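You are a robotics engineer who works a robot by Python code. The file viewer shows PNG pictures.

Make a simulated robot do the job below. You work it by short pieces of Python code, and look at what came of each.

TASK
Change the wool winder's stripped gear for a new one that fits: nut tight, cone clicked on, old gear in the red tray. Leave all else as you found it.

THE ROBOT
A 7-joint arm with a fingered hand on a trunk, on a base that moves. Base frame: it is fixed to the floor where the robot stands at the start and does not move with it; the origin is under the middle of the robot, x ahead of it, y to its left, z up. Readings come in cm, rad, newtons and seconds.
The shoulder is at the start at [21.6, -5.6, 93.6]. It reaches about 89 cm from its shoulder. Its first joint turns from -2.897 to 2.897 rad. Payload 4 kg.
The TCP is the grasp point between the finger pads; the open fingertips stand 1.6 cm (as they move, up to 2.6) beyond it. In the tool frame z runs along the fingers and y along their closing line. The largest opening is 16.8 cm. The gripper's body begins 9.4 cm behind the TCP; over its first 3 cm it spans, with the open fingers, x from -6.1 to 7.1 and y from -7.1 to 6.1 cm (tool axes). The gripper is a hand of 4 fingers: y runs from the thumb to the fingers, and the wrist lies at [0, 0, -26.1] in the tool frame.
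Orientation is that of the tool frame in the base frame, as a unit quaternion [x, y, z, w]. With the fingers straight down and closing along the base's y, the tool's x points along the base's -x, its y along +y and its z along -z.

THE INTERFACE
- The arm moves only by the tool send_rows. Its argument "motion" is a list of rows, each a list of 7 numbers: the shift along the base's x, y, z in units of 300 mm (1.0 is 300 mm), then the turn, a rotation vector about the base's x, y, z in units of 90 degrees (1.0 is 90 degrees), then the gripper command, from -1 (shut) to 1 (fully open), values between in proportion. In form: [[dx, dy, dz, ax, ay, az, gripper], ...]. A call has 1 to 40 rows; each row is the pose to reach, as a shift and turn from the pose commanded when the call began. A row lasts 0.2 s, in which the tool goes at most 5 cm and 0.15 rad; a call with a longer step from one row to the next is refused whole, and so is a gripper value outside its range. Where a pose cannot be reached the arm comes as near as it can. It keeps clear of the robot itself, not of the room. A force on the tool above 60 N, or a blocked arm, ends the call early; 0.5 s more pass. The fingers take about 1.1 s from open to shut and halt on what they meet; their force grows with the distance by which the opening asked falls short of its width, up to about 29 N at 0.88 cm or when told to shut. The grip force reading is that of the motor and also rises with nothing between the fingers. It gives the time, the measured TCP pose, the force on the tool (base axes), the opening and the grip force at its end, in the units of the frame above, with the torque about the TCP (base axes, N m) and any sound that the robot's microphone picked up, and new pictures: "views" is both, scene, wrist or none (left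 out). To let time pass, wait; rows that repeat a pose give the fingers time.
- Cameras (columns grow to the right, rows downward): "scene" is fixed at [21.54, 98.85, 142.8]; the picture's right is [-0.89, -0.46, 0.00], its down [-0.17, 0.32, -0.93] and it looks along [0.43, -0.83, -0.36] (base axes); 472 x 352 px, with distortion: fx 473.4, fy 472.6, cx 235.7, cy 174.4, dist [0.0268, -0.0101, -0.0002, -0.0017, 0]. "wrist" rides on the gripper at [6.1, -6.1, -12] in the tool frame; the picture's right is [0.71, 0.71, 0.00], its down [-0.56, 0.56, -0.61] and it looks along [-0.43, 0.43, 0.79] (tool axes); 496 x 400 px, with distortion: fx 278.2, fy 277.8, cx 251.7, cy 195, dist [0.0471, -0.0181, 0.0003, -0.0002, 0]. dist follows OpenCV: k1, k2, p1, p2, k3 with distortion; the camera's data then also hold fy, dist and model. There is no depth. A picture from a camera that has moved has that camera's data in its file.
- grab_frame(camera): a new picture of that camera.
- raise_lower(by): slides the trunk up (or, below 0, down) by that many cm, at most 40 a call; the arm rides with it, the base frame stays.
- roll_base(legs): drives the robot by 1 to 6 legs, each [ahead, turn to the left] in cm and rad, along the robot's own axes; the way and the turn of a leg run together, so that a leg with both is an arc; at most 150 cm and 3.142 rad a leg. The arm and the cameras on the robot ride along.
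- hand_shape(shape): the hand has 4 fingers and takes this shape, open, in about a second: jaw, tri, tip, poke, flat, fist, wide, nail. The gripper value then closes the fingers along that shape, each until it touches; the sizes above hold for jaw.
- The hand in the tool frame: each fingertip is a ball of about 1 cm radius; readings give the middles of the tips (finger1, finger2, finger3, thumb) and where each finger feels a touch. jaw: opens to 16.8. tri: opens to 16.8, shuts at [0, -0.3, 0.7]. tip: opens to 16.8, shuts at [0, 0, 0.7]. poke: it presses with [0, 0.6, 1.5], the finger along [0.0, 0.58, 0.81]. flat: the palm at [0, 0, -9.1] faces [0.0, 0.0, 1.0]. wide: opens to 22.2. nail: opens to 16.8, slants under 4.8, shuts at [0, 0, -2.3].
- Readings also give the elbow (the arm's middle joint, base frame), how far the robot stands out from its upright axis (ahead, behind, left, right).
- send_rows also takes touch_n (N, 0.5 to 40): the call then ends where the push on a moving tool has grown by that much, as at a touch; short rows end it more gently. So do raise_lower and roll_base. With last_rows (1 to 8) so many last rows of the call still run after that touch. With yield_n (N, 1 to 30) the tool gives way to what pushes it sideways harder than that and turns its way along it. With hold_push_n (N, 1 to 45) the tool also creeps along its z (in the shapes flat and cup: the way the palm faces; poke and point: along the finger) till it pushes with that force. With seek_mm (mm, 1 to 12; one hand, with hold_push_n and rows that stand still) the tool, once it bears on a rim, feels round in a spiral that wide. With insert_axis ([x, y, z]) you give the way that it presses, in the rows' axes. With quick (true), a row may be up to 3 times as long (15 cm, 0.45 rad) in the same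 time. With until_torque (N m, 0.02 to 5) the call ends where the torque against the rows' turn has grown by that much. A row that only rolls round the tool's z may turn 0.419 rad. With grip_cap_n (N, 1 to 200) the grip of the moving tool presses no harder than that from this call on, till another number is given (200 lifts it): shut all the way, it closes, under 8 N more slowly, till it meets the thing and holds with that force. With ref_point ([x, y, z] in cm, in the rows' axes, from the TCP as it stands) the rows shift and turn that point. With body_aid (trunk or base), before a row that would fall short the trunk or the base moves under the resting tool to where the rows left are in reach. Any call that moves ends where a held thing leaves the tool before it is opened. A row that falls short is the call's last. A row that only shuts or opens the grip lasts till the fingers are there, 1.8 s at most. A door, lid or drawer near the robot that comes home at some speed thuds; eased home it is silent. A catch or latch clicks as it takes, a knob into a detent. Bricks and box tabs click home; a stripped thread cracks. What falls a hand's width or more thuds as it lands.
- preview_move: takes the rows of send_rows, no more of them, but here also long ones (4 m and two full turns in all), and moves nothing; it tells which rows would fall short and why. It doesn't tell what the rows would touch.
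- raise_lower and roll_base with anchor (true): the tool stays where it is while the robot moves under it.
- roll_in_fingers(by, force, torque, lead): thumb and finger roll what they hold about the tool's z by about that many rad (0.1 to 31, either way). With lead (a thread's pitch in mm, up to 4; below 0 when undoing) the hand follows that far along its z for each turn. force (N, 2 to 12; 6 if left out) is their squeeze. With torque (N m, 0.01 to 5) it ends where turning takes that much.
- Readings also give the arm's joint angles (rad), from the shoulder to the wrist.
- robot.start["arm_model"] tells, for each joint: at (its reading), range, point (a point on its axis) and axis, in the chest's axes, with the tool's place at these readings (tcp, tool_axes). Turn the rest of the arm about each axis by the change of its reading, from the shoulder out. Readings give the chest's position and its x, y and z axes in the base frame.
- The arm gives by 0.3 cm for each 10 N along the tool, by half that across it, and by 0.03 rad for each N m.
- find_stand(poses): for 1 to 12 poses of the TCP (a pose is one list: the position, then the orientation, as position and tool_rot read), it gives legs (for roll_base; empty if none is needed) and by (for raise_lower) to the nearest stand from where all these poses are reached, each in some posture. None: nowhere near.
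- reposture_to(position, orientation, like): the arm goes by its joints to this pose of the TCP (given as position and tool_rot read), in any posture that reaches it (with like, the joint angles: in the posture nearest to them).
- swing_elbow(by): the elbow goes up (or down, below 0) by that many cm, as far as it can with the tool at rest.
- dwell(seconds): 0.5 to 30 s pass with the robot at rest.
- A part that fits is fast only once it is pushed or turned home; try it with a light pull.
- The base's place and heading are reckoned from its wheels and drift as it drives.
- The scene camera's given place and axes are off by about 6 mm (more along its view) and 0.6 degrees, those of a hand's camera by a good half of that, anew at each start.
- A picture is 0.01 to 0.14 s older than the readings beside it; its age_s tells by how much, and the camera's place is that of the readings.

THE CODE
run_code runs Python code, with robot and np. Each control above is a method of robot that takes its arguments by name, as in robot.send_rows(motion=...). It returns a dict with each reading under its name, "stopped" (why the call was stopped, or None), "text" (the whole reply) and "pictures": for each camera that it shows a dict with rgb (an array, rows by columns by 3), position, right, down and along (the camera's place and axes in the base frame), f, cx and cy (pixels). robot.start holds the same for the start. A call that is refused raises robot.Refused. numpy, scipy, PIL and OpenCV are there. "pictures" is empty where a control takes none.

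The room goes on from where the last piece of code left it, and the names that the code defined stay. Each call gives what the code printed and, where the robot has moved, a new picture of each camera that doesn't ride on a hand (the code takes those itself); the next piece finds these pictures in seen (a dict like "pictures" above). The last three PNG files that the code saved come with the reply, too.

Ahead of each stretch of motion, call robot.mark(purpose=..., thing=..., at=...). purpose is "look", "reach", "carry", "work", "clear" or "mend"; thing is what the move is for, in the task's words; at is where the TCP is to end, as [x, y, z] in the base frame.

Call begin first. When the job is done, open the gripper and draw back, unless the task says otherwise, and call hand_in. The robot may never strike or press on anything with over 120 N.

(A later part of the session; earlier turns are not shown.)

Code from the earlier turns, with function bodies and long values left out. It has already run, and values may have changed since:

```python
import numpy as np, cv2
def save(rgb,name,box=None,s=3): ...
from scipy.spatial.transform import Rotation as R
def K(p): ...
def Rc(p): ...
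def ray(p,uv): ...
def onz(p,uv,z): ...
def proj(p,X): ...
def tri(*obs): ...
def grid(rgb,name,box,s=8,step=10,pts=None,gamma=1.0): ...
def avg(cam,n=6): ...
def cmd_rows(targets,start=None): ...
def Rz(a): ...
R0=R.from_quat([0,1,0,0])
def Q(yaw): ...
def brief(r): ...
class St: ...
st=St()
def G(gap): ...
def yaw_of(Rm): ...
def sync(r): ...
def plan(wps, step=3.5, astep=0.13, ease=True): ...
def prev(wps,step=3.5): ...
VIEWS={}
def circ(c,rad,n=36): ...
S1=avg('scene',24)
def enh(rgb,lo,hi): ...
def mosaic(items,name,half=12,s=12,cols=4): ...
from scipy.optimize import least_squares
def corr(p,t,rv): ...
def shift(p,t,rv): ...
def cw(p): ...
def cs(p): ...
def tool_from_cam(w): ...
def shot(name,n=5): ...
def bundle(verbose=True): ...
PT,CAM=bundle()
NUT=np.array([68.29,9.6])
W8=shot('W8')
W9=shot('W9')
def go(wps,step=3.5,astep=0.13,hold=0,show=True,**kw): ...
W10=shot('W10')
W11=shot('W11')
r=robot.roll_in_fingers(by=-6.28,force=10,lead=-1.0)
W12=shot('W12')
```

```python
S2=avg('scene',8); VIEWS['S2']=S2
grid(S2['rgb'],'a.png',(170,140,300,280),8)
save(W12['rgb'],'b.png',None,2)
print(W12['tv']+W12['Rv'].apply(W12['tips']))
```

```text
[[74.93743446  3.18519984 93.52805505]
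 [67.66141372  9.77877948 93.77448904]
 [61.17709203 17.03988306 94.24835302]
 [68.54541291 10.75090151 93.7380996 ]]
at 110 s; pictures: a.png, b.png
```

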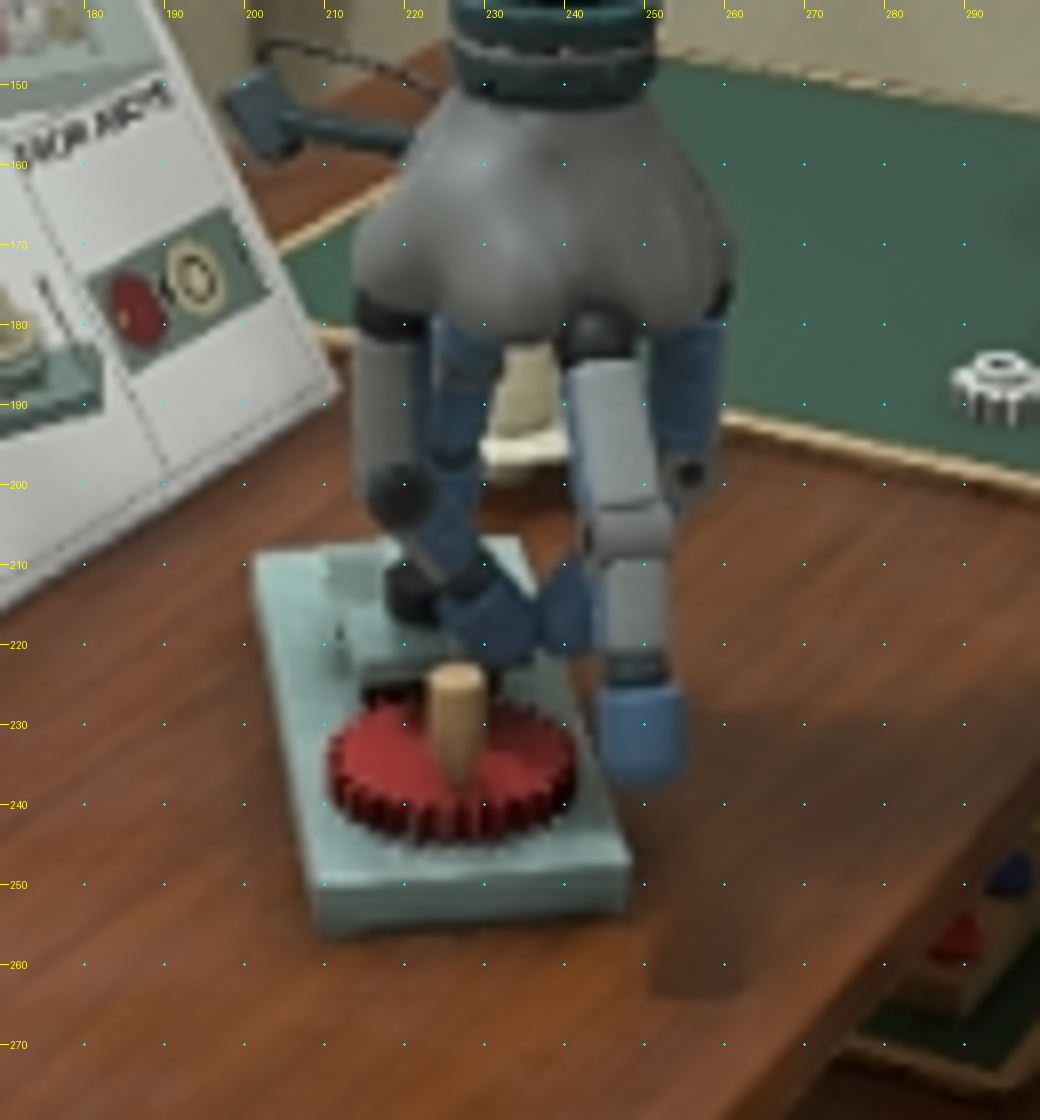

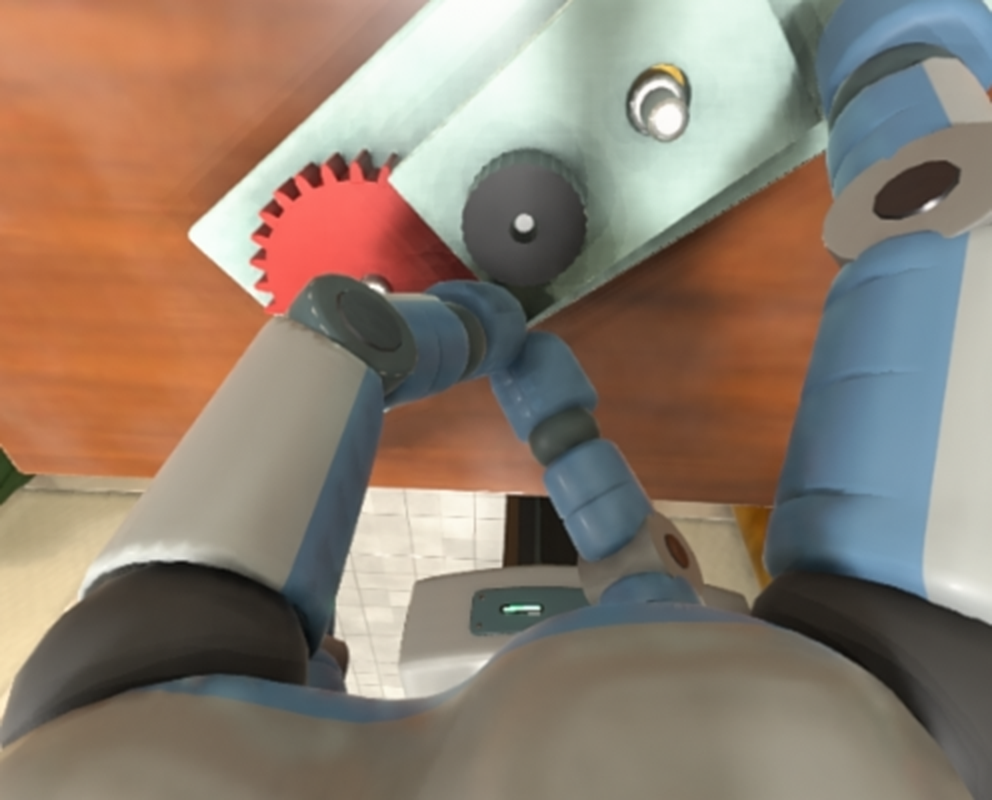

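```python
c=cs(S2); zb=89.95
N={k:onz(c,uv,zb) for k,uv in dict(b3=(208.5,249.5),b2=(248.3,247),b4=(201,208.7),b1=(234.5,206.8)).items()}
for k in N: print(k,N[k].round(2),PT[k].round(2))
def fit2d(A,B):
    A=np.array(A)[:,:2];B=np.array(B)[:,:2];a=A.mean(0);b=B.mean(0);H=(A-a).T@(B-b); th=np.arctan2(H[0,1]-H[1,0],H[0,0]+H[1,1])
    M=np.array([[np.cos(th),-np.sin(th)],[np.sin(th),np.cos(th)]]); return th,M,b-M@a
cW=cw(W12)
N['nut']=onz(cW,(261.7,112),PT['nut'][2]); N['spindle']=onz(cW,(333,60.5),PT['spindle'][2]); print(N['nut'],N['spindle'],onz(cW,(94,117),zb),onz(c,(226.5,224),PT['crank'][2]))
th,M,t=fit2d([PT[k] for k in N],[N[k] for k in N]); print(np.degrees(th))
NOW={k:np.r_[M@v[:2]+t,v[2]] for k,v in PT.items()}
for k in NOW: print(k,NOW[k].round(2))
print('centre',np.mean([PT[k] for k in ('b1','b2','b3','b4')],0),np.mean([NOW[k] for k in ('b1','b2','b3','b4')],0))
print(r)
```

```text
b3 [69.52 20.21 89.95] [72.96 19.47 90.  ]
b2 [62.2  15.09 89.95] [64.17 19.62 90.02]
b4 [82.3   2.58 89.95] [72.56 -2.42 89.9 ]
b1 [75.03 -2.63 89.95] [63.79 -2.26 89.91]
[71.9321406   9.80811876 94.47508763] [73.98455127  7.06408001 94.33297555] [69.565609   20.27994822 89.95      ] [67.20233032 16.08046967 94.96546553]
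36.91697911148003
b1 [75.24 -2.53 89.91]
b2 [62.4  15.19 90.02]
b3 [69.51 20.35 90.  ]
b4 [82.34  2.61 89.9 ]
p2 [68.29 10.03 92.91]
p1 [73.17  3.29 92.94]
pin [68.51 14.12 91.82]
crank [67.21 15.9  94.97]
cone [ 73.82   6.85 101.47]
nut [71.71  9.66 94.48]
spindle [73.77  6.83 94.33]
guide [78.11  0.93 89.89]
centre [68.36924826  8.60198576 89.95673074] [72.37204128  8.90701054 89.95673074]
{'stopped': 'the grip shut on nothing', 'text': 'time_s: 110.3\nposition: [67.83, 10.05, 94.5]\ntool_rot: [0.923, -0.383, -0.01, -0.025]\nwrist_force: [-1.3, 2.3, -0.5]\nmean force: [-0.72, 1.36, 0.41]\nft_torque: [0.02, 0.0, 0.02]\nfinger_gap: 0.01\nfinger_force: 10.2\nshape: tip\nfingertips: [[9.82, 0.08, 0.51], [0.01, 0.56, 0.61], [-9.72, 0.0, 0.52], [-0.05, -0.75, 0.7]]\njoint angles: [1.309, -1.784, 0.705, 0.963, -0.433, 1.445, -3.021]\nelbow: [45.55, -6.87, 118.93]\ntrunk travel left (down, up): [-49.7, 9.3]\nrobot x, y, heading: [17.4, -0.02, 0.0]\nstands out: [61.8, 25.8, 26.7, 26.7]\nchest position: [16.49, 0.0, 101.4]\nchest axes: [[0.9999, 0.0007, 0.0103], [-0.0007, 1.0, -0.0001], [-0.0103, 0.0001, 0.9999]]\nfingers rolled: -4.398\nstrokes: 4\nstopped: the grip shut on nothing', 'time_s': 110.3, 'position': [67.83, 10.05, 94.5], 'tool_rot': [0.923, -0.383, -0.01, -0.025], 'wrist_force': [-1.3, 2.3, -0.5], 'mean force': [-0.72, 1.36, 0.41], 'ft_torque': [0.02, 0.0, 0.02], 'finger_gap': 0.01, 'finger_force': 10.2, 'shape': 'tip', 'fingertips': [[9.82, 0.08, 0.51], [0.01, 0.56, 0.61], [-9.72, 0.0, 0.52], [-0.05, -0.75, 0.7]], 'joint angles': [1.309, -1.784, 0.705, 0.963, -0.433, 1.445, -3.021], 'elbow': [45.55, -6.87, 118.93], 'trunk travel left (down, up)': [-49.7, 9.3], 'robot x, y, heading': [17.4, -0.02, 0.0], 'stands out': [61.8, 25.8, 26.7, 26.7], 'chest position': [16.49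, 0.0, 101.4], 'chest axes': [[0.9999, 0.0007, 0.0103], [-0.0007, 1.0, -0.0001], [-0.0103, 0.0001, 0.9999]], 'fingers rolled': -4.398, 'strokes': 4, 'pictures': {}}
at 110 s; pictures: none, as the robot has not moved
```

```python
print(robot.preview_move(motion=[[0,0,0,0,0,0,-1]])['text'])
print(robot.preview_move(motion=[[0,0,.1,0,0,0,-1],[0,0,.2,0,0,0,-1],[0,0,.33,0,0,0,-1]])['text'])
print(robot.preview_move(motion=[[0,0,.1,0,0,0,-1],[0,0,.2,0,0,0,-1],[0,0,.33,0,0,0,-1],[0,0,.33,0,0,-1,-1],[0,0,.33,0,0,-1.6,-1]])['text'])
```

```text
every row is in reach
fingertips at the last pose, as now bent (base frame): [[74.8, 3.1, 93.7], [67.5, 9.7, 94.0], [61.1, 16.9, 94.5], [68.4, 10.6, 93.9]]
every row is in reach
fingertips at the last pose, as now bent (base frame): [[74.8, 3.1, 103.6], [67.5, 9.7, 103.9], [61.1, 16.9, 104.4], [68.4, 10.6, 103.8]]
every row is in reach
fingertips at the last pose, as now bent (base frame): [[58.3, 11.6, 103.6], [68.1, 10.6, 103.9], [77.5, 8.5, 104.4], [67.9, 9.3, 103.8]]
at 110 s; pictures: scene
```

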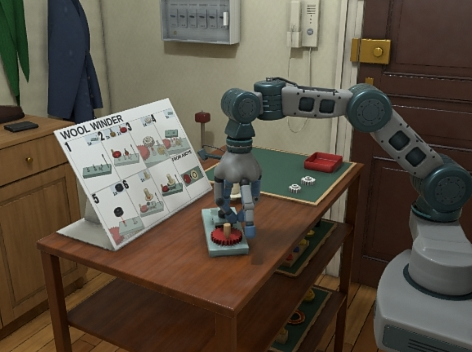

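```python
import re,ast
def _tips(row):
    t=robot.preview_move(motion=[row])['text']; return np.array(ast.literal_eval(t.split('(base frame): ')[1].split('\n')[0]))
def get_cmd(n=4):
    A=[];B=[];C=[]
    for k in range(n):
        e=(k+.5)/n*0.1-0.05; d=e/30
        A.append(_tips([d,d,d,0,0,0,st.g])-e);B.append(_tips([d,d,d,0,0,2,st.g])-e);C.append(_tips([d,d,d,2,0,0,st.g])-e)
    A,B,C=[np.mean(x,0) for x in (A,B,C)]
    p=np.array([(A+B)[:,0].mean()/2,(A+B)[:,1].mean()/2,(A+C)[:,2].mean()/2])
    Rr,_=R.align_vectors(A-p,np.array(st.last['fingertips']))
    return p,Rr
st.g=-1
p_,R_=get_cmd(); print(p_,yaw_of(R_))
st.p=p_; st.R=R.from_quat(r['tool_rot']); print(yaw_of(st.R))
st.R=R_
CEN0=np.array([68.37,8.60]); CEN1=np.array([72.45,9.0])
robot.mark(purpose='mend',thing='wool winder',at=[*CEN1,90.0])
r=go([(st.p+[0,0,3],None,None),(st.p+[0,0,9.5],None,None),((*CEN1,104.5),-8,None)],step=3.3,astep=0.14,hold=1)
```

```text
[67.940625 10.05     94.590625] [135.06938758   0.45649479   2.99839236]
[ 1.34928932e+02 -3.95600820e-02  3.08660629e+00]
{'stopped': None, 'time_s': 116.6, 'position': [72.37, 8.94, 104.59], 'tool_rot': [0.072, 0.997, -0.005, 0.002], 'wrist_force': [-0.4, -0.2, -0.6], 'ft_torque': [0.03, 0.04, 0.02], 'finger_gap': 0.01, 'finger_force': 24.7, 'fingertips': [[9.82, 0.08, 0.51], [0.01, 0.56, 0.61], [-9.72, 0.0, 0.52], [-0.02, -0.65, 0.59]]}
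    joint angles: [-0.007, -0.346, 0.112, 1.487, 0.41, 1.553, -1.482] | joints allow a turn about the tool's z of: [5.061, -2.618]
at 117 s; pictures: scene
```

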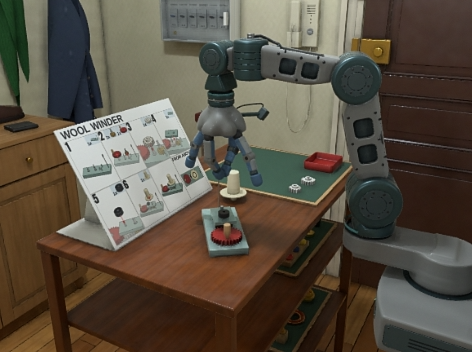

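```python
r=robot.hand_shape(shape='jaw'); st.g=1; st.last=r; brief(r)
W13=shot('W13'); c=cw(W13)
pts=proj(c,np.array([NOW[k] for k in ('b1','b2','b3','b4','p1','p2','pin','crank','nut','spindle','guide')]))
grid(W13['rgb'],'a.png',(90,20,400,200),4,pts=pts)
print(get_cmd()[0],yaw_of(get_cmd()[1]))
```

```text
{'stopped': None, 'time_s': 117.5, 'position': [72.37, 8.94, 104.59], 'tool_rot': [0.072, 0.997, -0.005, 0.002], 'wrist_force': [-0.6, 0.0, -1.4], 'ft_torque': [-0.03, 0.0, -0.02], 'finger_gap': 16.72, 'finger_force': 0.0, 'fingertips': [[9.38, 0.01, 0.6], [0.08, 8.85, 0.91], [-9.39, 0.07, 0.58], [-0.01, -8.62, 0.93]]}
    joint angles: [-0.007, -0.346, 0.112, 1.487, 0.41, 1.552, -1.484]
W13 tv [ 72.4    8.95 104.48] [-8.28 -0.09 -0.69] cmd [ 72.45   9.   104.5 ]
[ 72.446875   9.       104.49375 ] [-8.472639    0.05639003 -0.6144674 ]
at 118 s; pictures: scene, a.png
```

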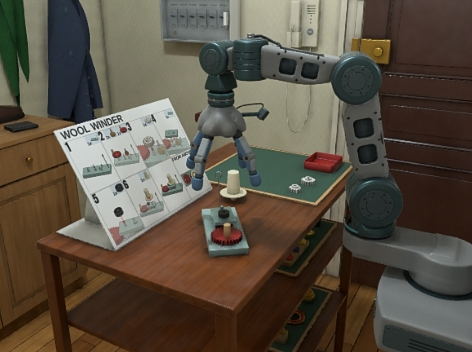

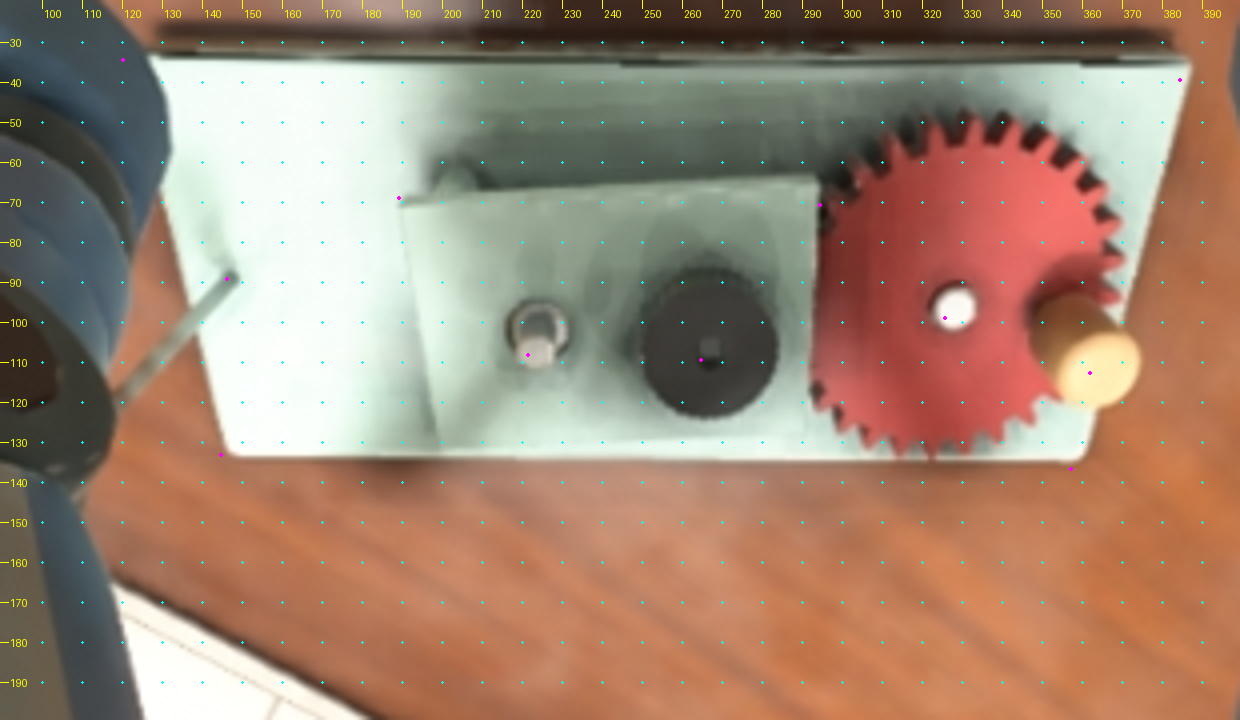

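```python
def winder_fit(c,obs):
    N={k:onz(c,uv,PT[k][2]) for k,uv in obs.items()}
    th,M,t=fit2d([PT[k] for k in N],[N[k] for k in N])
    NOW={k:np.r_[M@v[:2]+t,v[2]] for k,v in PT.items()}
    print('turn',np.degrees(th).round(2),'centre',(M@CEN0+t).round(2),'res',{k:(N[k]-NOW[k])[:2].round(2).tolist() for k in N})
    return np.degrees(th),M@CEN0+t,NOW
th,CEN1,NOW=winder_fit(c,dict(b2=(387.3,36),b3=(360.3,134.7),b4=(146.3,133.8),guide=(147,88.7),pin=(328.3,96.8),spindle=(223.3,107.3),nut=(266.8,107.3)))
st.R=R.from_euler('zyx',[-8.3,0,-0.66],degrees=True)*R0
yw=-45-1.0+th
robot.mark(purpose='mend',thing='wool winder',at=[*CEN1,90.1])
r=go([((*CEN1,98),yw,G(15.5)),((*CEN1,92),None,G(14.8))],step=3,show=False)
r=go([((*CEN1,90.1),None,None)],step=0.5,touch_n=5)
W14=shot('W14'); save(W14['rgb'],'a.png',None,2)
s=avg('scene',3); save(s['rgb'],'b.png',(170,140,300,280),6)
```

```text
turn 37.56 centre [72.18  8.96] res {'b2': [-0.02, 0.02], 'b3': [-0.02, 0.05], 'b4': [0.08, -0.01], 'guide': [0.0, -0.08], 'pin': [-0.02, 0.03], 'spindle': [0.02, 0.01], 'nut': [-0.04, -0.02]}
{'stopped': None, 'time_s': 121.2, 'position': [72.11, 9.09, 90.03], 'tool_rot': [0.073, 0.997, 0.003, 0.0], 'wrist_force': [-0.1, 0.0, -0.7], 'ft_torque': [0.02, -0.01, 0.02], 'finger_gap': 14.84, 'finger_force': 0.0, 'fingertips': [[8.3, 0.07, 0.68], [-0.04, 8.33, 0.7], [-8.29, 0.01, 0.63], [-0.02, -8.25, 0.73]]}
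    joint angles: [0.29, -0.668, 0.234, 1.838, -0.019, 1.077, -1.03] | joints allow a turn about the tool's z of: [4.363, -2.094]
W14 tv [72.18  8.99 90.08] [-8.42 -0.07  0.31] cmd [72.18  8.96 90.1 ]
at 121 s; pictures: scene, a.png, b.png
```

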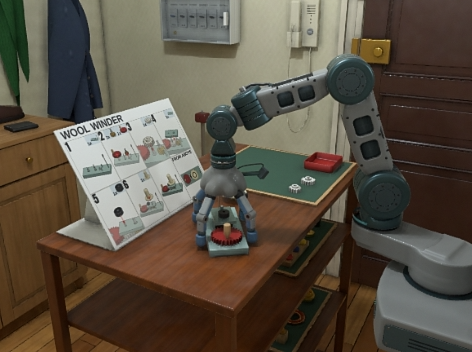

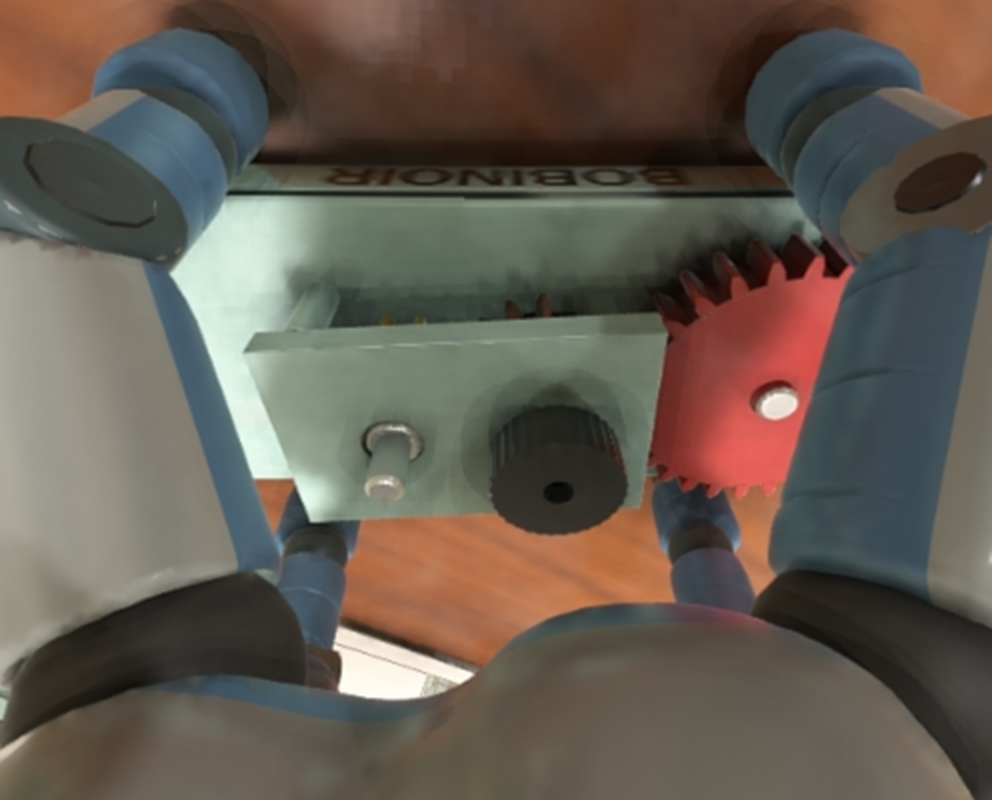

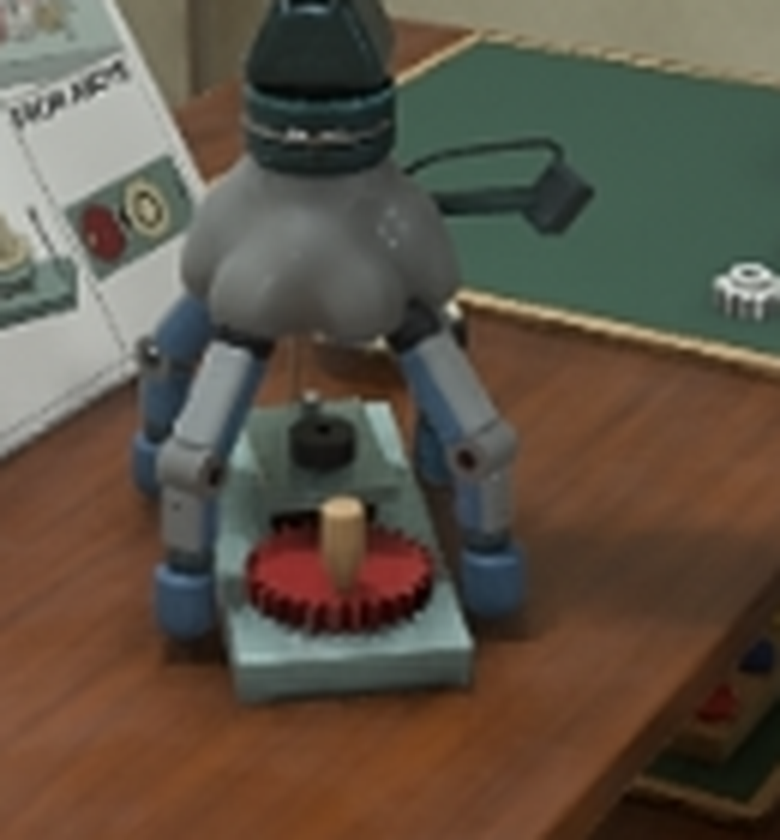

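```python
r=go([(None,None,G(11.5))],hold=1,grip_cap_n=18)
```

```text
{'stopped': None, 'time_s': 122.3, 'position': [72.13, 9.08, 90.06], 'tool_rot': [0.073, 0.997, 0.003, 0.0], 'wrist_force': [0.6, -0.4, -0.5], 'ft_torque': [0.0, 0.0, -0.07], 'finger_gap': 12.82, 'finger_force': 18.0, 'fingertips': [[7.21, 0.02, 0.69], [0.0, 7.3, 0.71], [-7.19, 0.05, 0.73], [0.0, -7.31, 0.68]]}
    mean force: [0.2, -0.35, 0.08] | touch: [[6.76, 0.51, 0.62], [0.43, 6.9, 0.5], [-6.8, -0.53, 0.56], [-0.58, -6.95, 0.47]] | joint angles: [0.29, -0.667, 0.232, 1.84, -0.019, 1.075, -1.028] | joints allow a turn about the tool's z of: [4.363, -2.094]
at 122 s; pictures: scene
```

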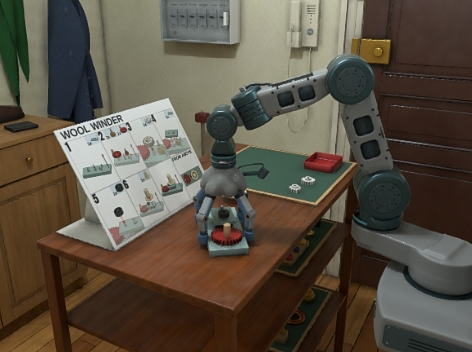

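```python
r=go([((*CEN0,90.15),yw-th-0.5,None)],step=0.5,astep=0.07,hold=1)
W15=shot('W15'); save(W15['rgb'],'a.png',None,2)
S3=avg('scene',4); save(np.hstack([S1['rgb'][170:275,180:290],S3['rgb'][170:275,180:290]]),'b.png',None,5)
```

```text
{'stopped': None, 'time_s': 125.0, 'position': [68.6, 8.7, 90.2], 'tool_rot': [0.373, 0.928, 0.002, 0.002], 'wrist_force': [5.0, 0.3, 1.3], 'ft_torque': [-0.06, 0.07, 1.3], 'finger_gap': 12.71, 'finger_force': 17.7, 'fingertips': [[7.21, 0.02, 0.69], [0.03, 7.25, 0.67], [-7.37, -0.01, 0.66], [-0.02, -7.08, 0.68]]}
    touch: [[6.85, 0.44, 0.64], [0.41, 6.79, 0.48], [-7.05, -0.42, 0.55], [-0.34, -6.53, 0.75]] | joint angles: [0.23, -0.625, 0.086, 2.025, -0.009, 1.031, -0.403] | joints allow a turn about the tool's z of: [3.665, -2.793]
W15 tv [68.54  8.88 90.11] [-44.    -0.39   0.12] cmd [68.37  8.6  90.15]
at 125 s; pictures: scene, a.png, b.png
```

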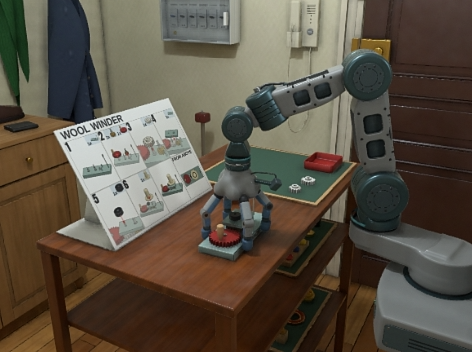

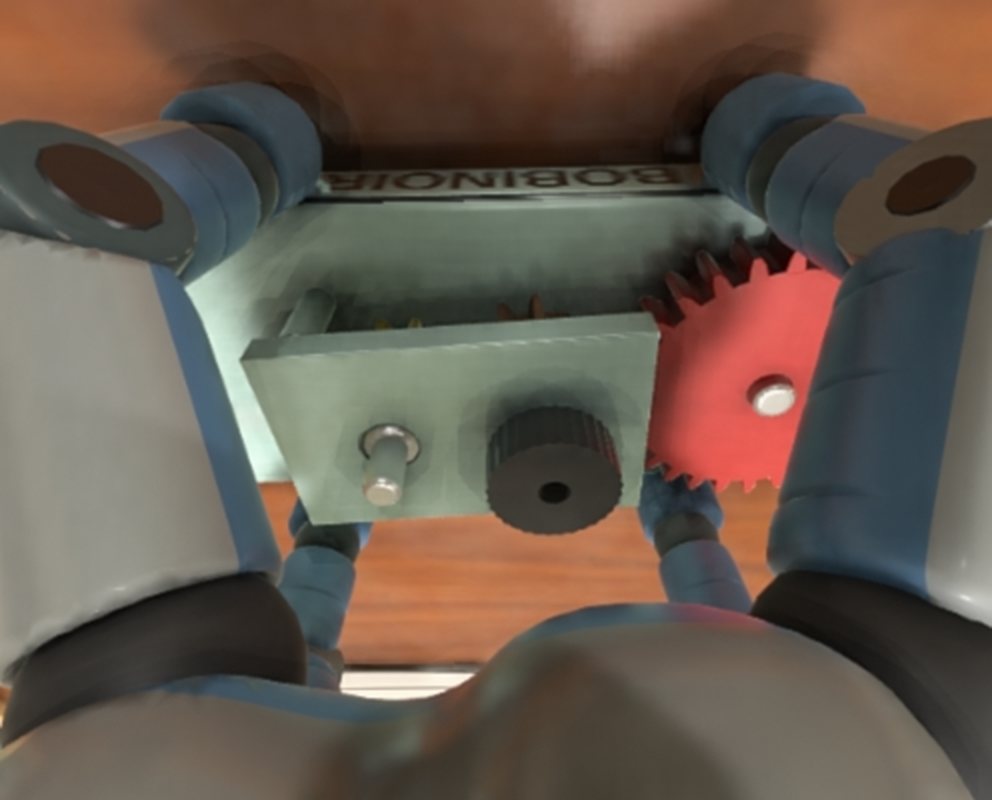

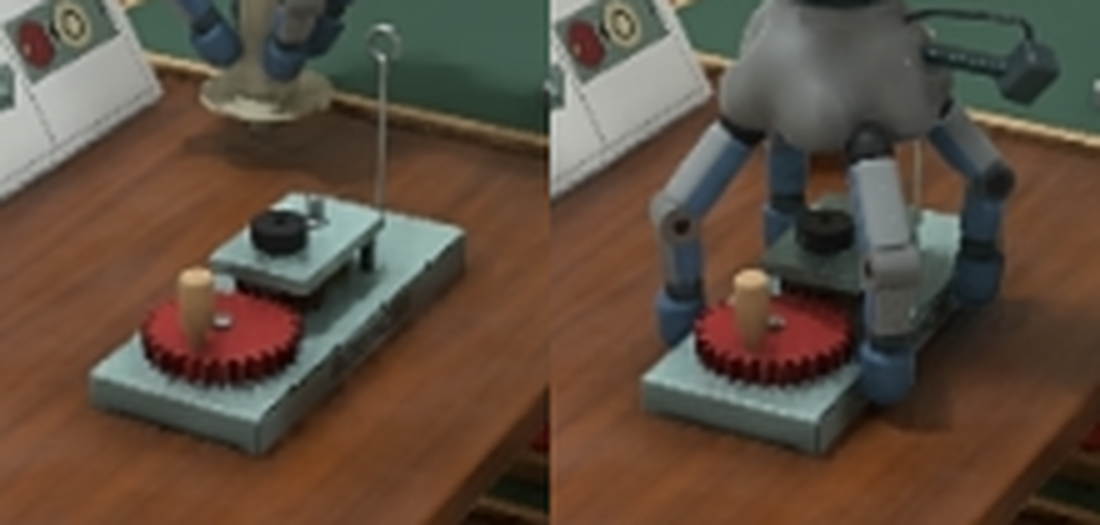

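```python
robot.mark(purpose='clear',thing='wool winder',at=[68.4,8.8,95.5])
r=go([(None,None,G(13.6)),(None,None,G(14.8)),((68.4,8.8,95.6),-45,None)],step=2.8,show=False)
robot.mark(purpose='reach',thing='nut',at=[68.4,9.8,94.8])
r=go([((68.4,9.3,96.4),-50,G(10)),((68.4,9.6,96.6),-55,G(6)),((68.4,9.8,96.6),-58,G(4))],hold=2)
W16=shot('W16',8); grid(W16['rgb'],'a.png',(150,70,400,250),5)
```

```text
{'stopped': None, 'time_s': 129.6, 'position': [68.48, 9.81, 96.6], 'tool_rot': [0.483, 0.875, 0.003, -0.001], 'wrist_force': [0.4, 0.4, 0.5], 'ft_torque': [0.01, 0.0, 0.01], 'finger_gap': 5.61, 'finger_force': 0.1, 'fingertips': [[4.17, 0.02, 0.77], [-0.02, 4.27, 0.76], [-3.66, 0.08, 0.69], [0.01, -3.57, 0.75]]}
    mean force: [0.39, 0.07, 0.1] | joint angles: [0.166, -0.555, 0.007, 1.883, -0.03, 1.255, -0.145] | joints allow a turn about the tool's z of: [3.491, -2.967]
W16 tv [68.36  9.89 96.67] [-57.76  -0.14   0.47] cmd [68.4  9.8 96.6]
at 130 s; pictures: scene, a.png
```

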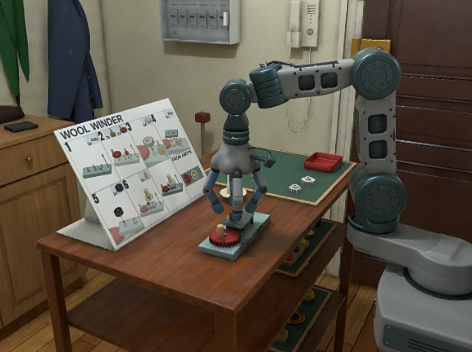

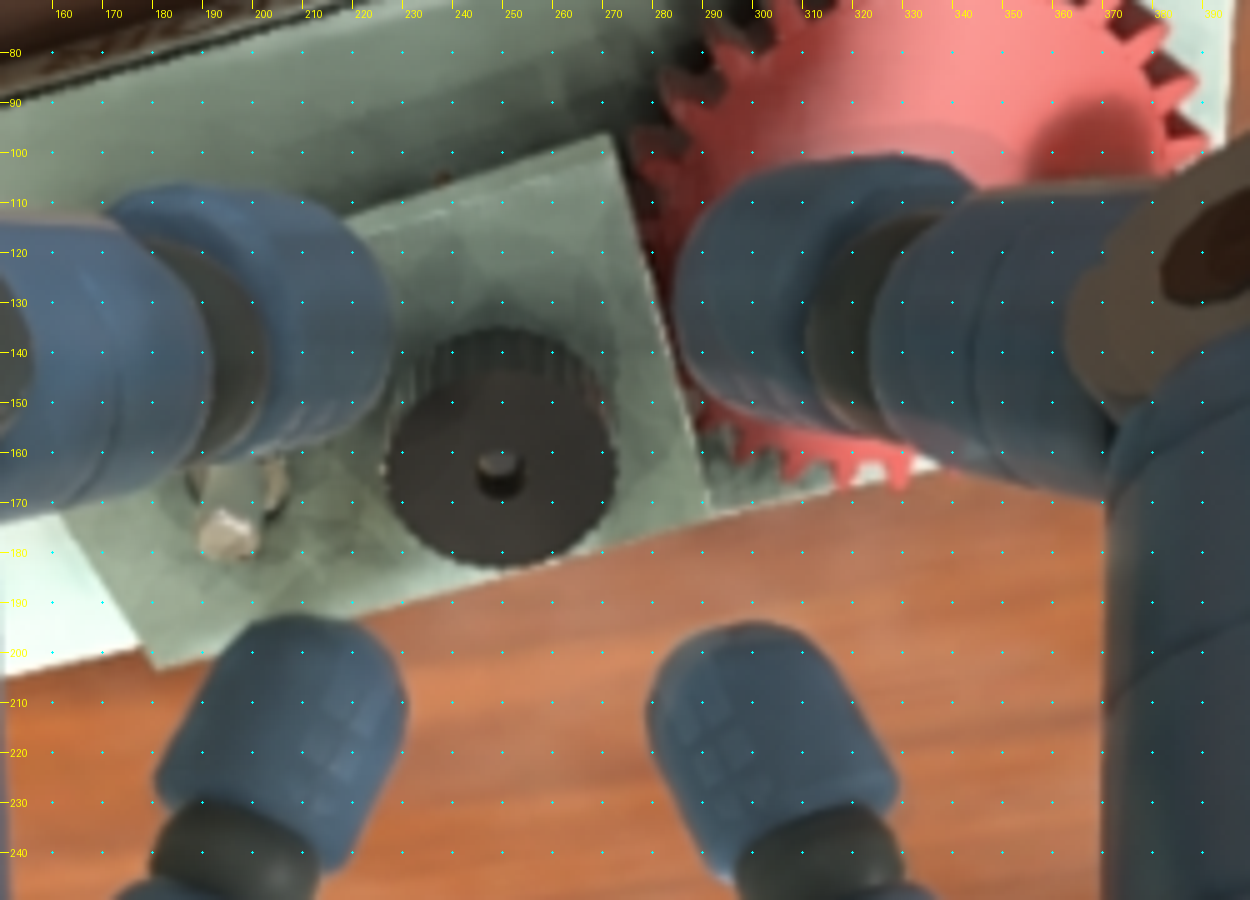

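```python
from scipy.ndimage import map_coordinates, gaussian_filter
def edgefit(w,c,cen,rad,arc,free='xy',rng=4,sign=0,chan=None,iters=3,name=None):
    # fit a level circle to picture edges; arc = angles (deg, base frame) used
    g=w['rgb'].astype(float); g=g.mean(2) if chan is None else g@np.array(chan,float)
    g=np.sqrt(np.clip(g,0,None)) if chan is None else g
    x=np.array([*cen,rad],float); idx=['xyzr'.index(k) for k in free]; a=np.radians(arc)
    P=lambda x,dr=0: proj(c,np.c_[x[0]+(x[3]+dr)*np.cos(a),x[1]+(x[3]+dr)*np.sin(a),x[2]+0*a])
    for it in range(iters):
        p0=P(x); tn=np.gradient(p0,axis=0); n=P(x,0.02)-p0; n/=np.linalg.norm(n,axis=1)[:,None]
        ts=np.arange(-rng,rng+.01,0.1); S=np.array([map_coordinates(g,[p0[:,1]+t*n[:,1],p0[:,0]+t*n[:,0]],order=3) for t in ts])
        D=np.gradient(S,axis=0); D=np.abs(D) if sign==0 else D*sign
        E=p0+n*ts[D.argmax(0)][:,None]
        def res(v):
            y=x.copy(); y[idx]=v; return ((P(y)-E)*n).sum(1)
        so=least_squares(res,x[idx],loss='cauchy',f_scale=0.4); x[idx]=so.x; rng=max(2,rng*0.6)
    return x,np.median(np.abs(so.fun)),E
c=cw(W16)
x,e,E=edgefit(W16,c,onz(c,(249.6,163.8),94.48),1.37,np.arange(-110,85,5),'xyr',sign=1); print(x,e)
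print(onz(c,(249.6,164.4),94.48),onz(c,(195.2,177),94.33))
x,e,E=edgefit(W8,cw(W8),PT['nut'],1.37,np.arange(-110,85,5),'xyr',sign=1); print('before',x,e,onz(cw(W8),(253.2,166.7),94.48),onz(cw(W8),(194.3,174),94.33))
# triangulate nut and spindle from W15 (close) and W16
grid(W15['rgb'],'a.png',(160,190,330,280),7)
```

```text
[68.55949534  9.6811194  94.48        1.38374039] 0.09906746698626234
[68.55678964  9.67176136 94.48      ] [68.7621775   6.16652972 94.33      ]
before [68.29959246  9.59964634 94.47508763  1.36789436] 0.18787483973269453 [68.29916128  9.61138078 94.48      ] [68.28546455  6.07928973 94.33      ]
at 130 s; pictures: a.png
```

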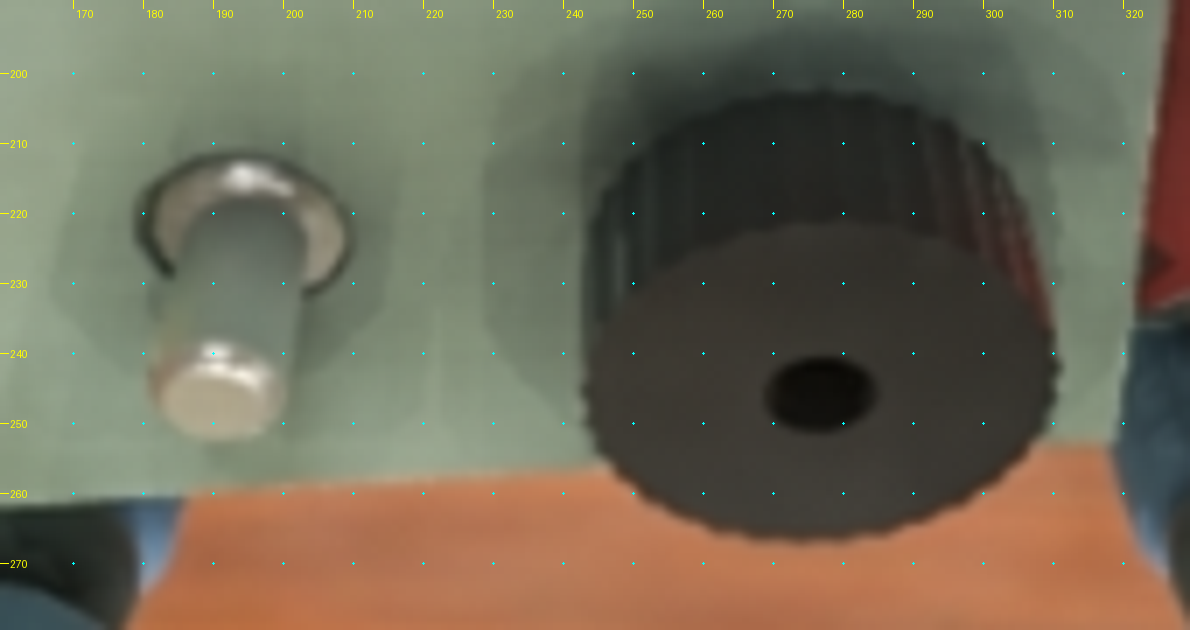

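```python
def fixR(w):
    st.R=w['Rv']
def tipc(r,w=None):
    t=np.array(r['fingertips']); o=np.array([(t[0,0]+t[2,0])/2,(t[1,1]+t[3,1])/2,t[:,2].mean()])
    return o,(None if w is None else w['tv']+w['Rv'].apply(o))
st.R=R.from_euler('zyx',[-57.9,-0.12,0.42],degrees=True)*R0
NUT=np.array([68.54,9.66])
r=go([((*NUT,96.0),-56,G(3.5)),((*NUT,94.8),None,None)],step=0.4,show=False)
r=go([(None,None,-1)],hold=1,grip_cap_n=15)
w=shot('W17'); print(tipc(r,w))
robot.mark(purpose='work',thing='nut',at=[*NUT,94.8])
r=go([(None,-29,None)],astep=0.06,until_torque=0.6)
w=shot('W18'); print(tipc(r,w))
save(np.hstack([VIEWS['W17']['rgb'][110:250,170:330],w['rgb'][110:250,170:330]]),'a.png',None,4)
```

```text
{'stopped': None, 'time_s': 132.5, 'position': [68.62, 9.65, 94.71], 'tool_rot': [0.469, 0.883, -0.001, 0.0], 'wrist_force': [0.7, 0.1, 0.9], 'ft_torque': [0.0, -0.06, 0.05], 'finger_gap': 2.46, 'finger_force': 10.6, 'fingertips': [[2.06, 0.03, 0.58], [0.02, 2.06, 0.64], [-2.1, 0.01, 0.53], [-0.03, -1.99, 0.66]]}
    mean force: [0.28, -0.27, 0.12] | touch: [[1.3, 0.22, 0.62], [-0.15, 1.33, 0.61], [-1.34, -0.19, 0.62], [0.22, -1.43, 0.61]] | joint angles: [0.171, -0.567, 0.031, 1.923, -0.007, 1.197, -0.19] | joints allow a turn about the tool's z of: [3.491, -2.967]
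W17 tv [68.51  9.73 94.58] [-5.598e+01  2.000e-02 -3.000e-02] cmd [68.54  9.66 94.8 ]
(array([-0.02  ,  0.035 ,  0.6025]), array([68.55354701,  9.73357526, 93.97465966]))
{'stopped': None, 'time_s': 134.4, 'position': [68.61, 9.64, 94.72], 'tool_rot': [0.252, 0.968, 0.0, 0.004], 'wrist_force': [-1.9, -2.4, -0.3], 'ft_torque': [-0.04, -0.03, -0.03], 'finger_gap': 2.39, 'finger_force': 15.2, 'fingertips': [[1.85, -0.01, 0.59], [0.02, 2.06, 0.64], [-2.1, 0.01, 0.53], [-0.03, -1.99, 0.66]]}
    touch: [[1.29, 0.1, 0.62], [-0.15, 1.25, 0.54], [-1.43, -0.08, 0.62], [0.07, -1.37, 0.73]] | joint angles: [0.223, -0.649, 0.044, 1.911, 0.009, 1.192, -0.642] | joints allow a turn about the tool's z of: [4.014, -2.443]
W18 tv [68.56  9.73 94.62] [-29.12  -0.43  -0.19] cmd [68.54  9.66 94.8 ]
(array([-0.125,  0.035,  0.605]), array([68.68849199,  9.69934848, 94.01133263]))
at 134 s; pictures: scene, a.png
```

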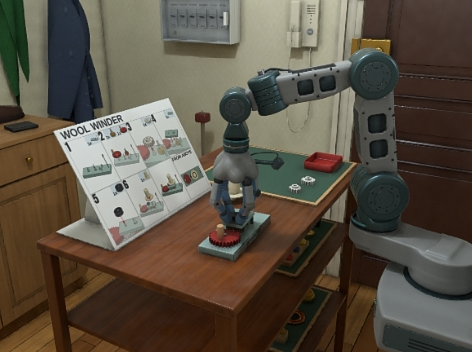

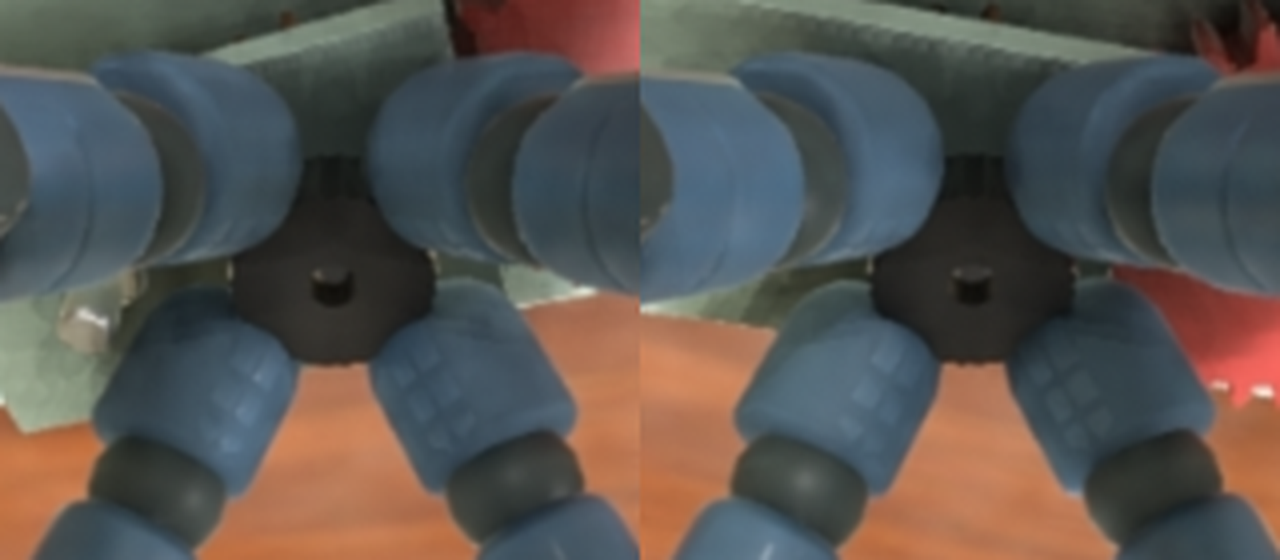

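```python
NUT=np.array([68.57,9.69])
def yaws(a,b,n=None):
    n=n or int(np.ceil(abs(b-a)/21)); return [a+(b-a)*(k+1)/n for k in range(n)]
r=go([(None,None,G(3.3)),(None,None,None),((*NUT,96.7),None,None)],step=1,show=False)
r=go([(None,y,G(2.1)) for y in yaws(-29,-200)],astep=0.4,hold=1)
w=shot('W19',6); grid(w['rgb'],'a.png',(170,100,340,250),7)
```

```text
{'stopped': None, 'time_s': 138.5, 'position': [68.68, 9.75, 96.67], 'tool_rot': [0.984, -0.177, 0.001, -0.001], 'wrist_force': [-0.2, -0.1, -0.2], 'ft_torque': [-0.02, 0.03, 0.01], 'finger_gap': 2.12, 'finger_force': 0.2, 'fingertips': [[1.85, 0.02, 0.59], [-0.02, 1.87, 0.73], [-2.07, 0.02, 0.63], [-0.03, -2.01, 0.63]]}
    joint angles: [-0.192, -0.017, -0.051, 1.943, -0.012, 1.258, 2.149] | joints allow a turn about the tool's z of: [1.047, -5.411]
W19 tv [68.69  9.84 96.6 ] [ 1.5961e+02 -9.0000e-02  9.0000e-02] cmd [68.57  9.69 96.7 ]
at 139 s; pictures: scene, a.png
```

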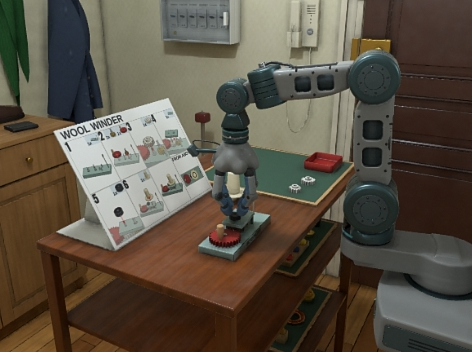

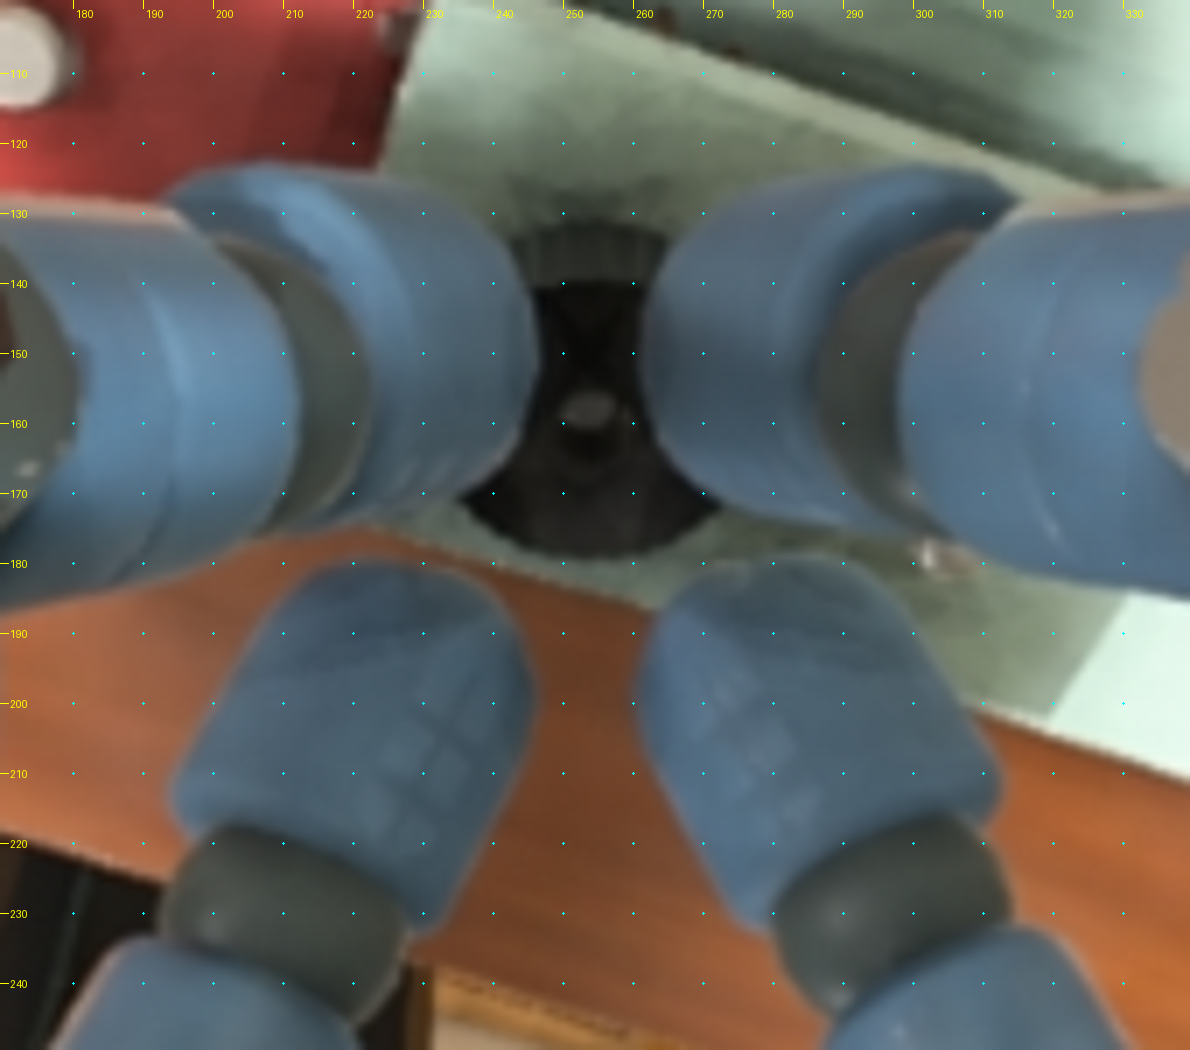

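```python
W19=w
print(tri((cw(W19),(253.6,160.6)),(cw(W16),(249.6,164.4))))
c=cw(W19); x,e,E=edgefit(W19,c,onz(c,(253.6,160.6),94.5),1.37,np.arange(115,200,4),'xy',sign=1); print(x,e)
```

```text
(array([68.66,  9.71, 94.28]), [array([1. , 0.3]), array([ 1. , -0.4])])
[68.80896246  9.80330787 94.5         1.37      ] 0.2339951818173211
at 139 s; pictures: none, as the robot has not moved
```

```python
NUT=np.array([68.58,9.67])
r=go([((*NUT,95.3),None,None)],step=0.15,touch_n=4)
w=shot('W20',6); grid(w['rgb'],'a.png',(170,100,340,250),6)
```

```text
{'stopped': "stopped in row 10: the force on the tool changed by as much as was asked; the commanded pose now lies on the row's line, as far along as the tool got", 'time_s': 141.2, 'position': [68.67, 9.69, 95.61], 'tool_rot': [0.985, -0.175, 0.001, 0.0], 'wrist_force': [-0.1, -1.3, 2.0], 'ft_torque': [-0.03, 0.04, 0.01], 'finger_gap': 2.16, 'finger_force': 0.1, 'fingertips': [[2.09, 0.01, 0.71], [0.02, 1.96, 0.63], [-2.07, 0.02, 0.63], [-0.03, -2.01, 0.63]]}
    touch: [[1.18, 0.0, 1.23], [-0.01, 1.38, 1.24], -, -] | joint angles: [-0.194, -0.019, -0.042, 1.972, -0.005, 1.22, 2.142] | joints allow a turn about the tool's z of: [1.047, -5.411] | stopped in row 10: the force on the tool changed by as much as was asked; the commanded pose now lies on the row's line, as far along as the tool got
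W20 tv [68.68  9.82 95.7 ] [ 1.5986e+02 -2.0000e-02  5.0000e-02] cmd [68.58  9.67 95.61]
at 141 s; pictures: scene, a.png
```

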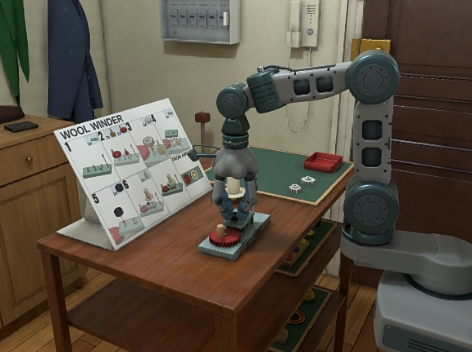

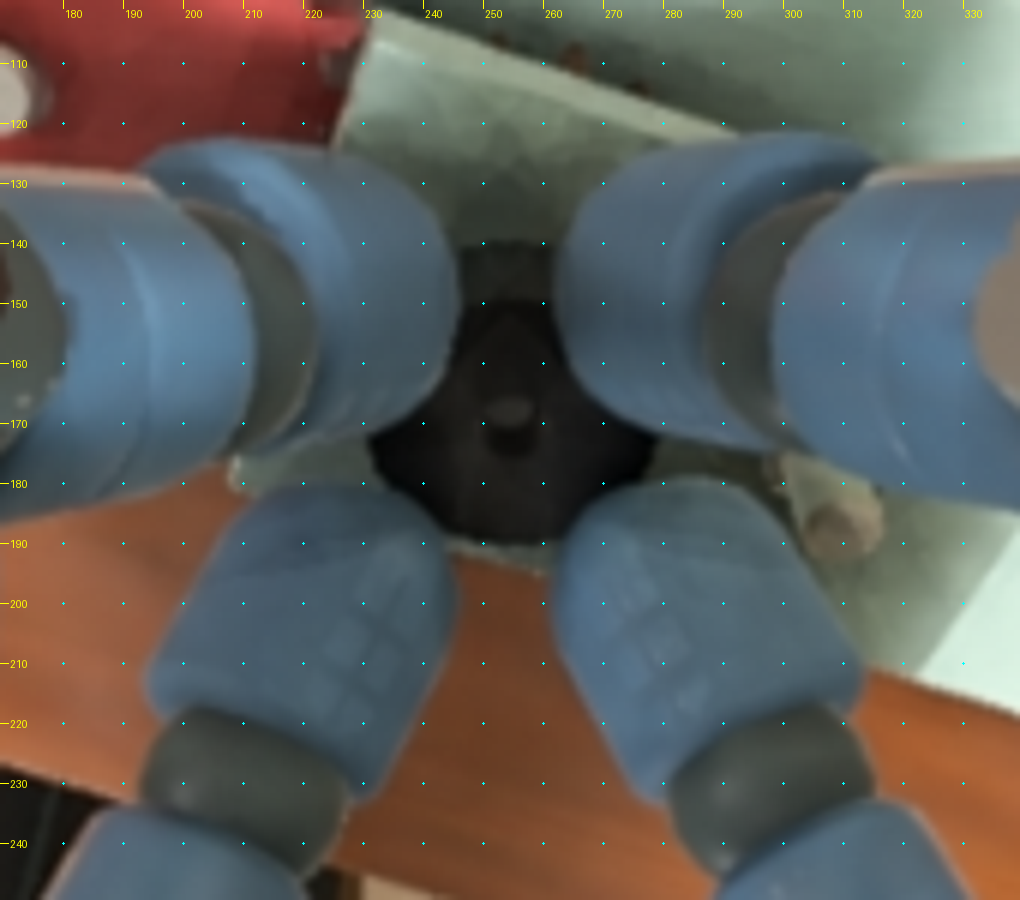

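```python
st.p[2]=95.66
r=go([((*NUT,96.0),None,G(1.6))],hold=1,show=False)
def resync():
    p,Rr=get_cmd(3); st.p=p; return p
r=go([(None,None,None),(None,None,None)]+[(None,y,None) for y in yaws(-200,65,15)],astep=0.4,hold_push_n=5)
print(resync())
w=shot('W21',6); grid(w['rgb'],'a.png',(170,100,340,250),6)
```

```text
{'stopped': None, 'time_s': 146.2, 'position': [68.61, 9.63, 95.87], 'tool_rot': [-0.536, 0.844, -0.002, 0.003], 'wrist_force': [-0.6, -0.7, 7.1], 'ft_torque': [-0.06, 0.01, -0.04], 'finger_gap': 1.87, 'finger_force': 9.4, 'fingertips': [[1.33, 0.02, 0.38], [0.05, 1.28, 0.42], [-1.34, 0.07, 0.43], [-0.01, -1.29, 0.44]]}
    touch: [[1.3, -0.04, 1.36], [0.03, 1.3, 1.42], [-1.32, 0.08, 1.53], [-0.07, -1.3, 1.5]] | joint angles: [0.365, -0.831, 0.094, 1.808, -0.009, 1.244, -2.224] | joints allow a turn about the tool's z of: [5.585, -0.873]
[68.55833333  9.62083333 95.6       ]
W21 tv [68.55  9.59 95.85] [64.63 -0.38 -0.  ] cmd [68.56  9.62 95.6 ]
at 146 s; pictures: scene, a.png
```

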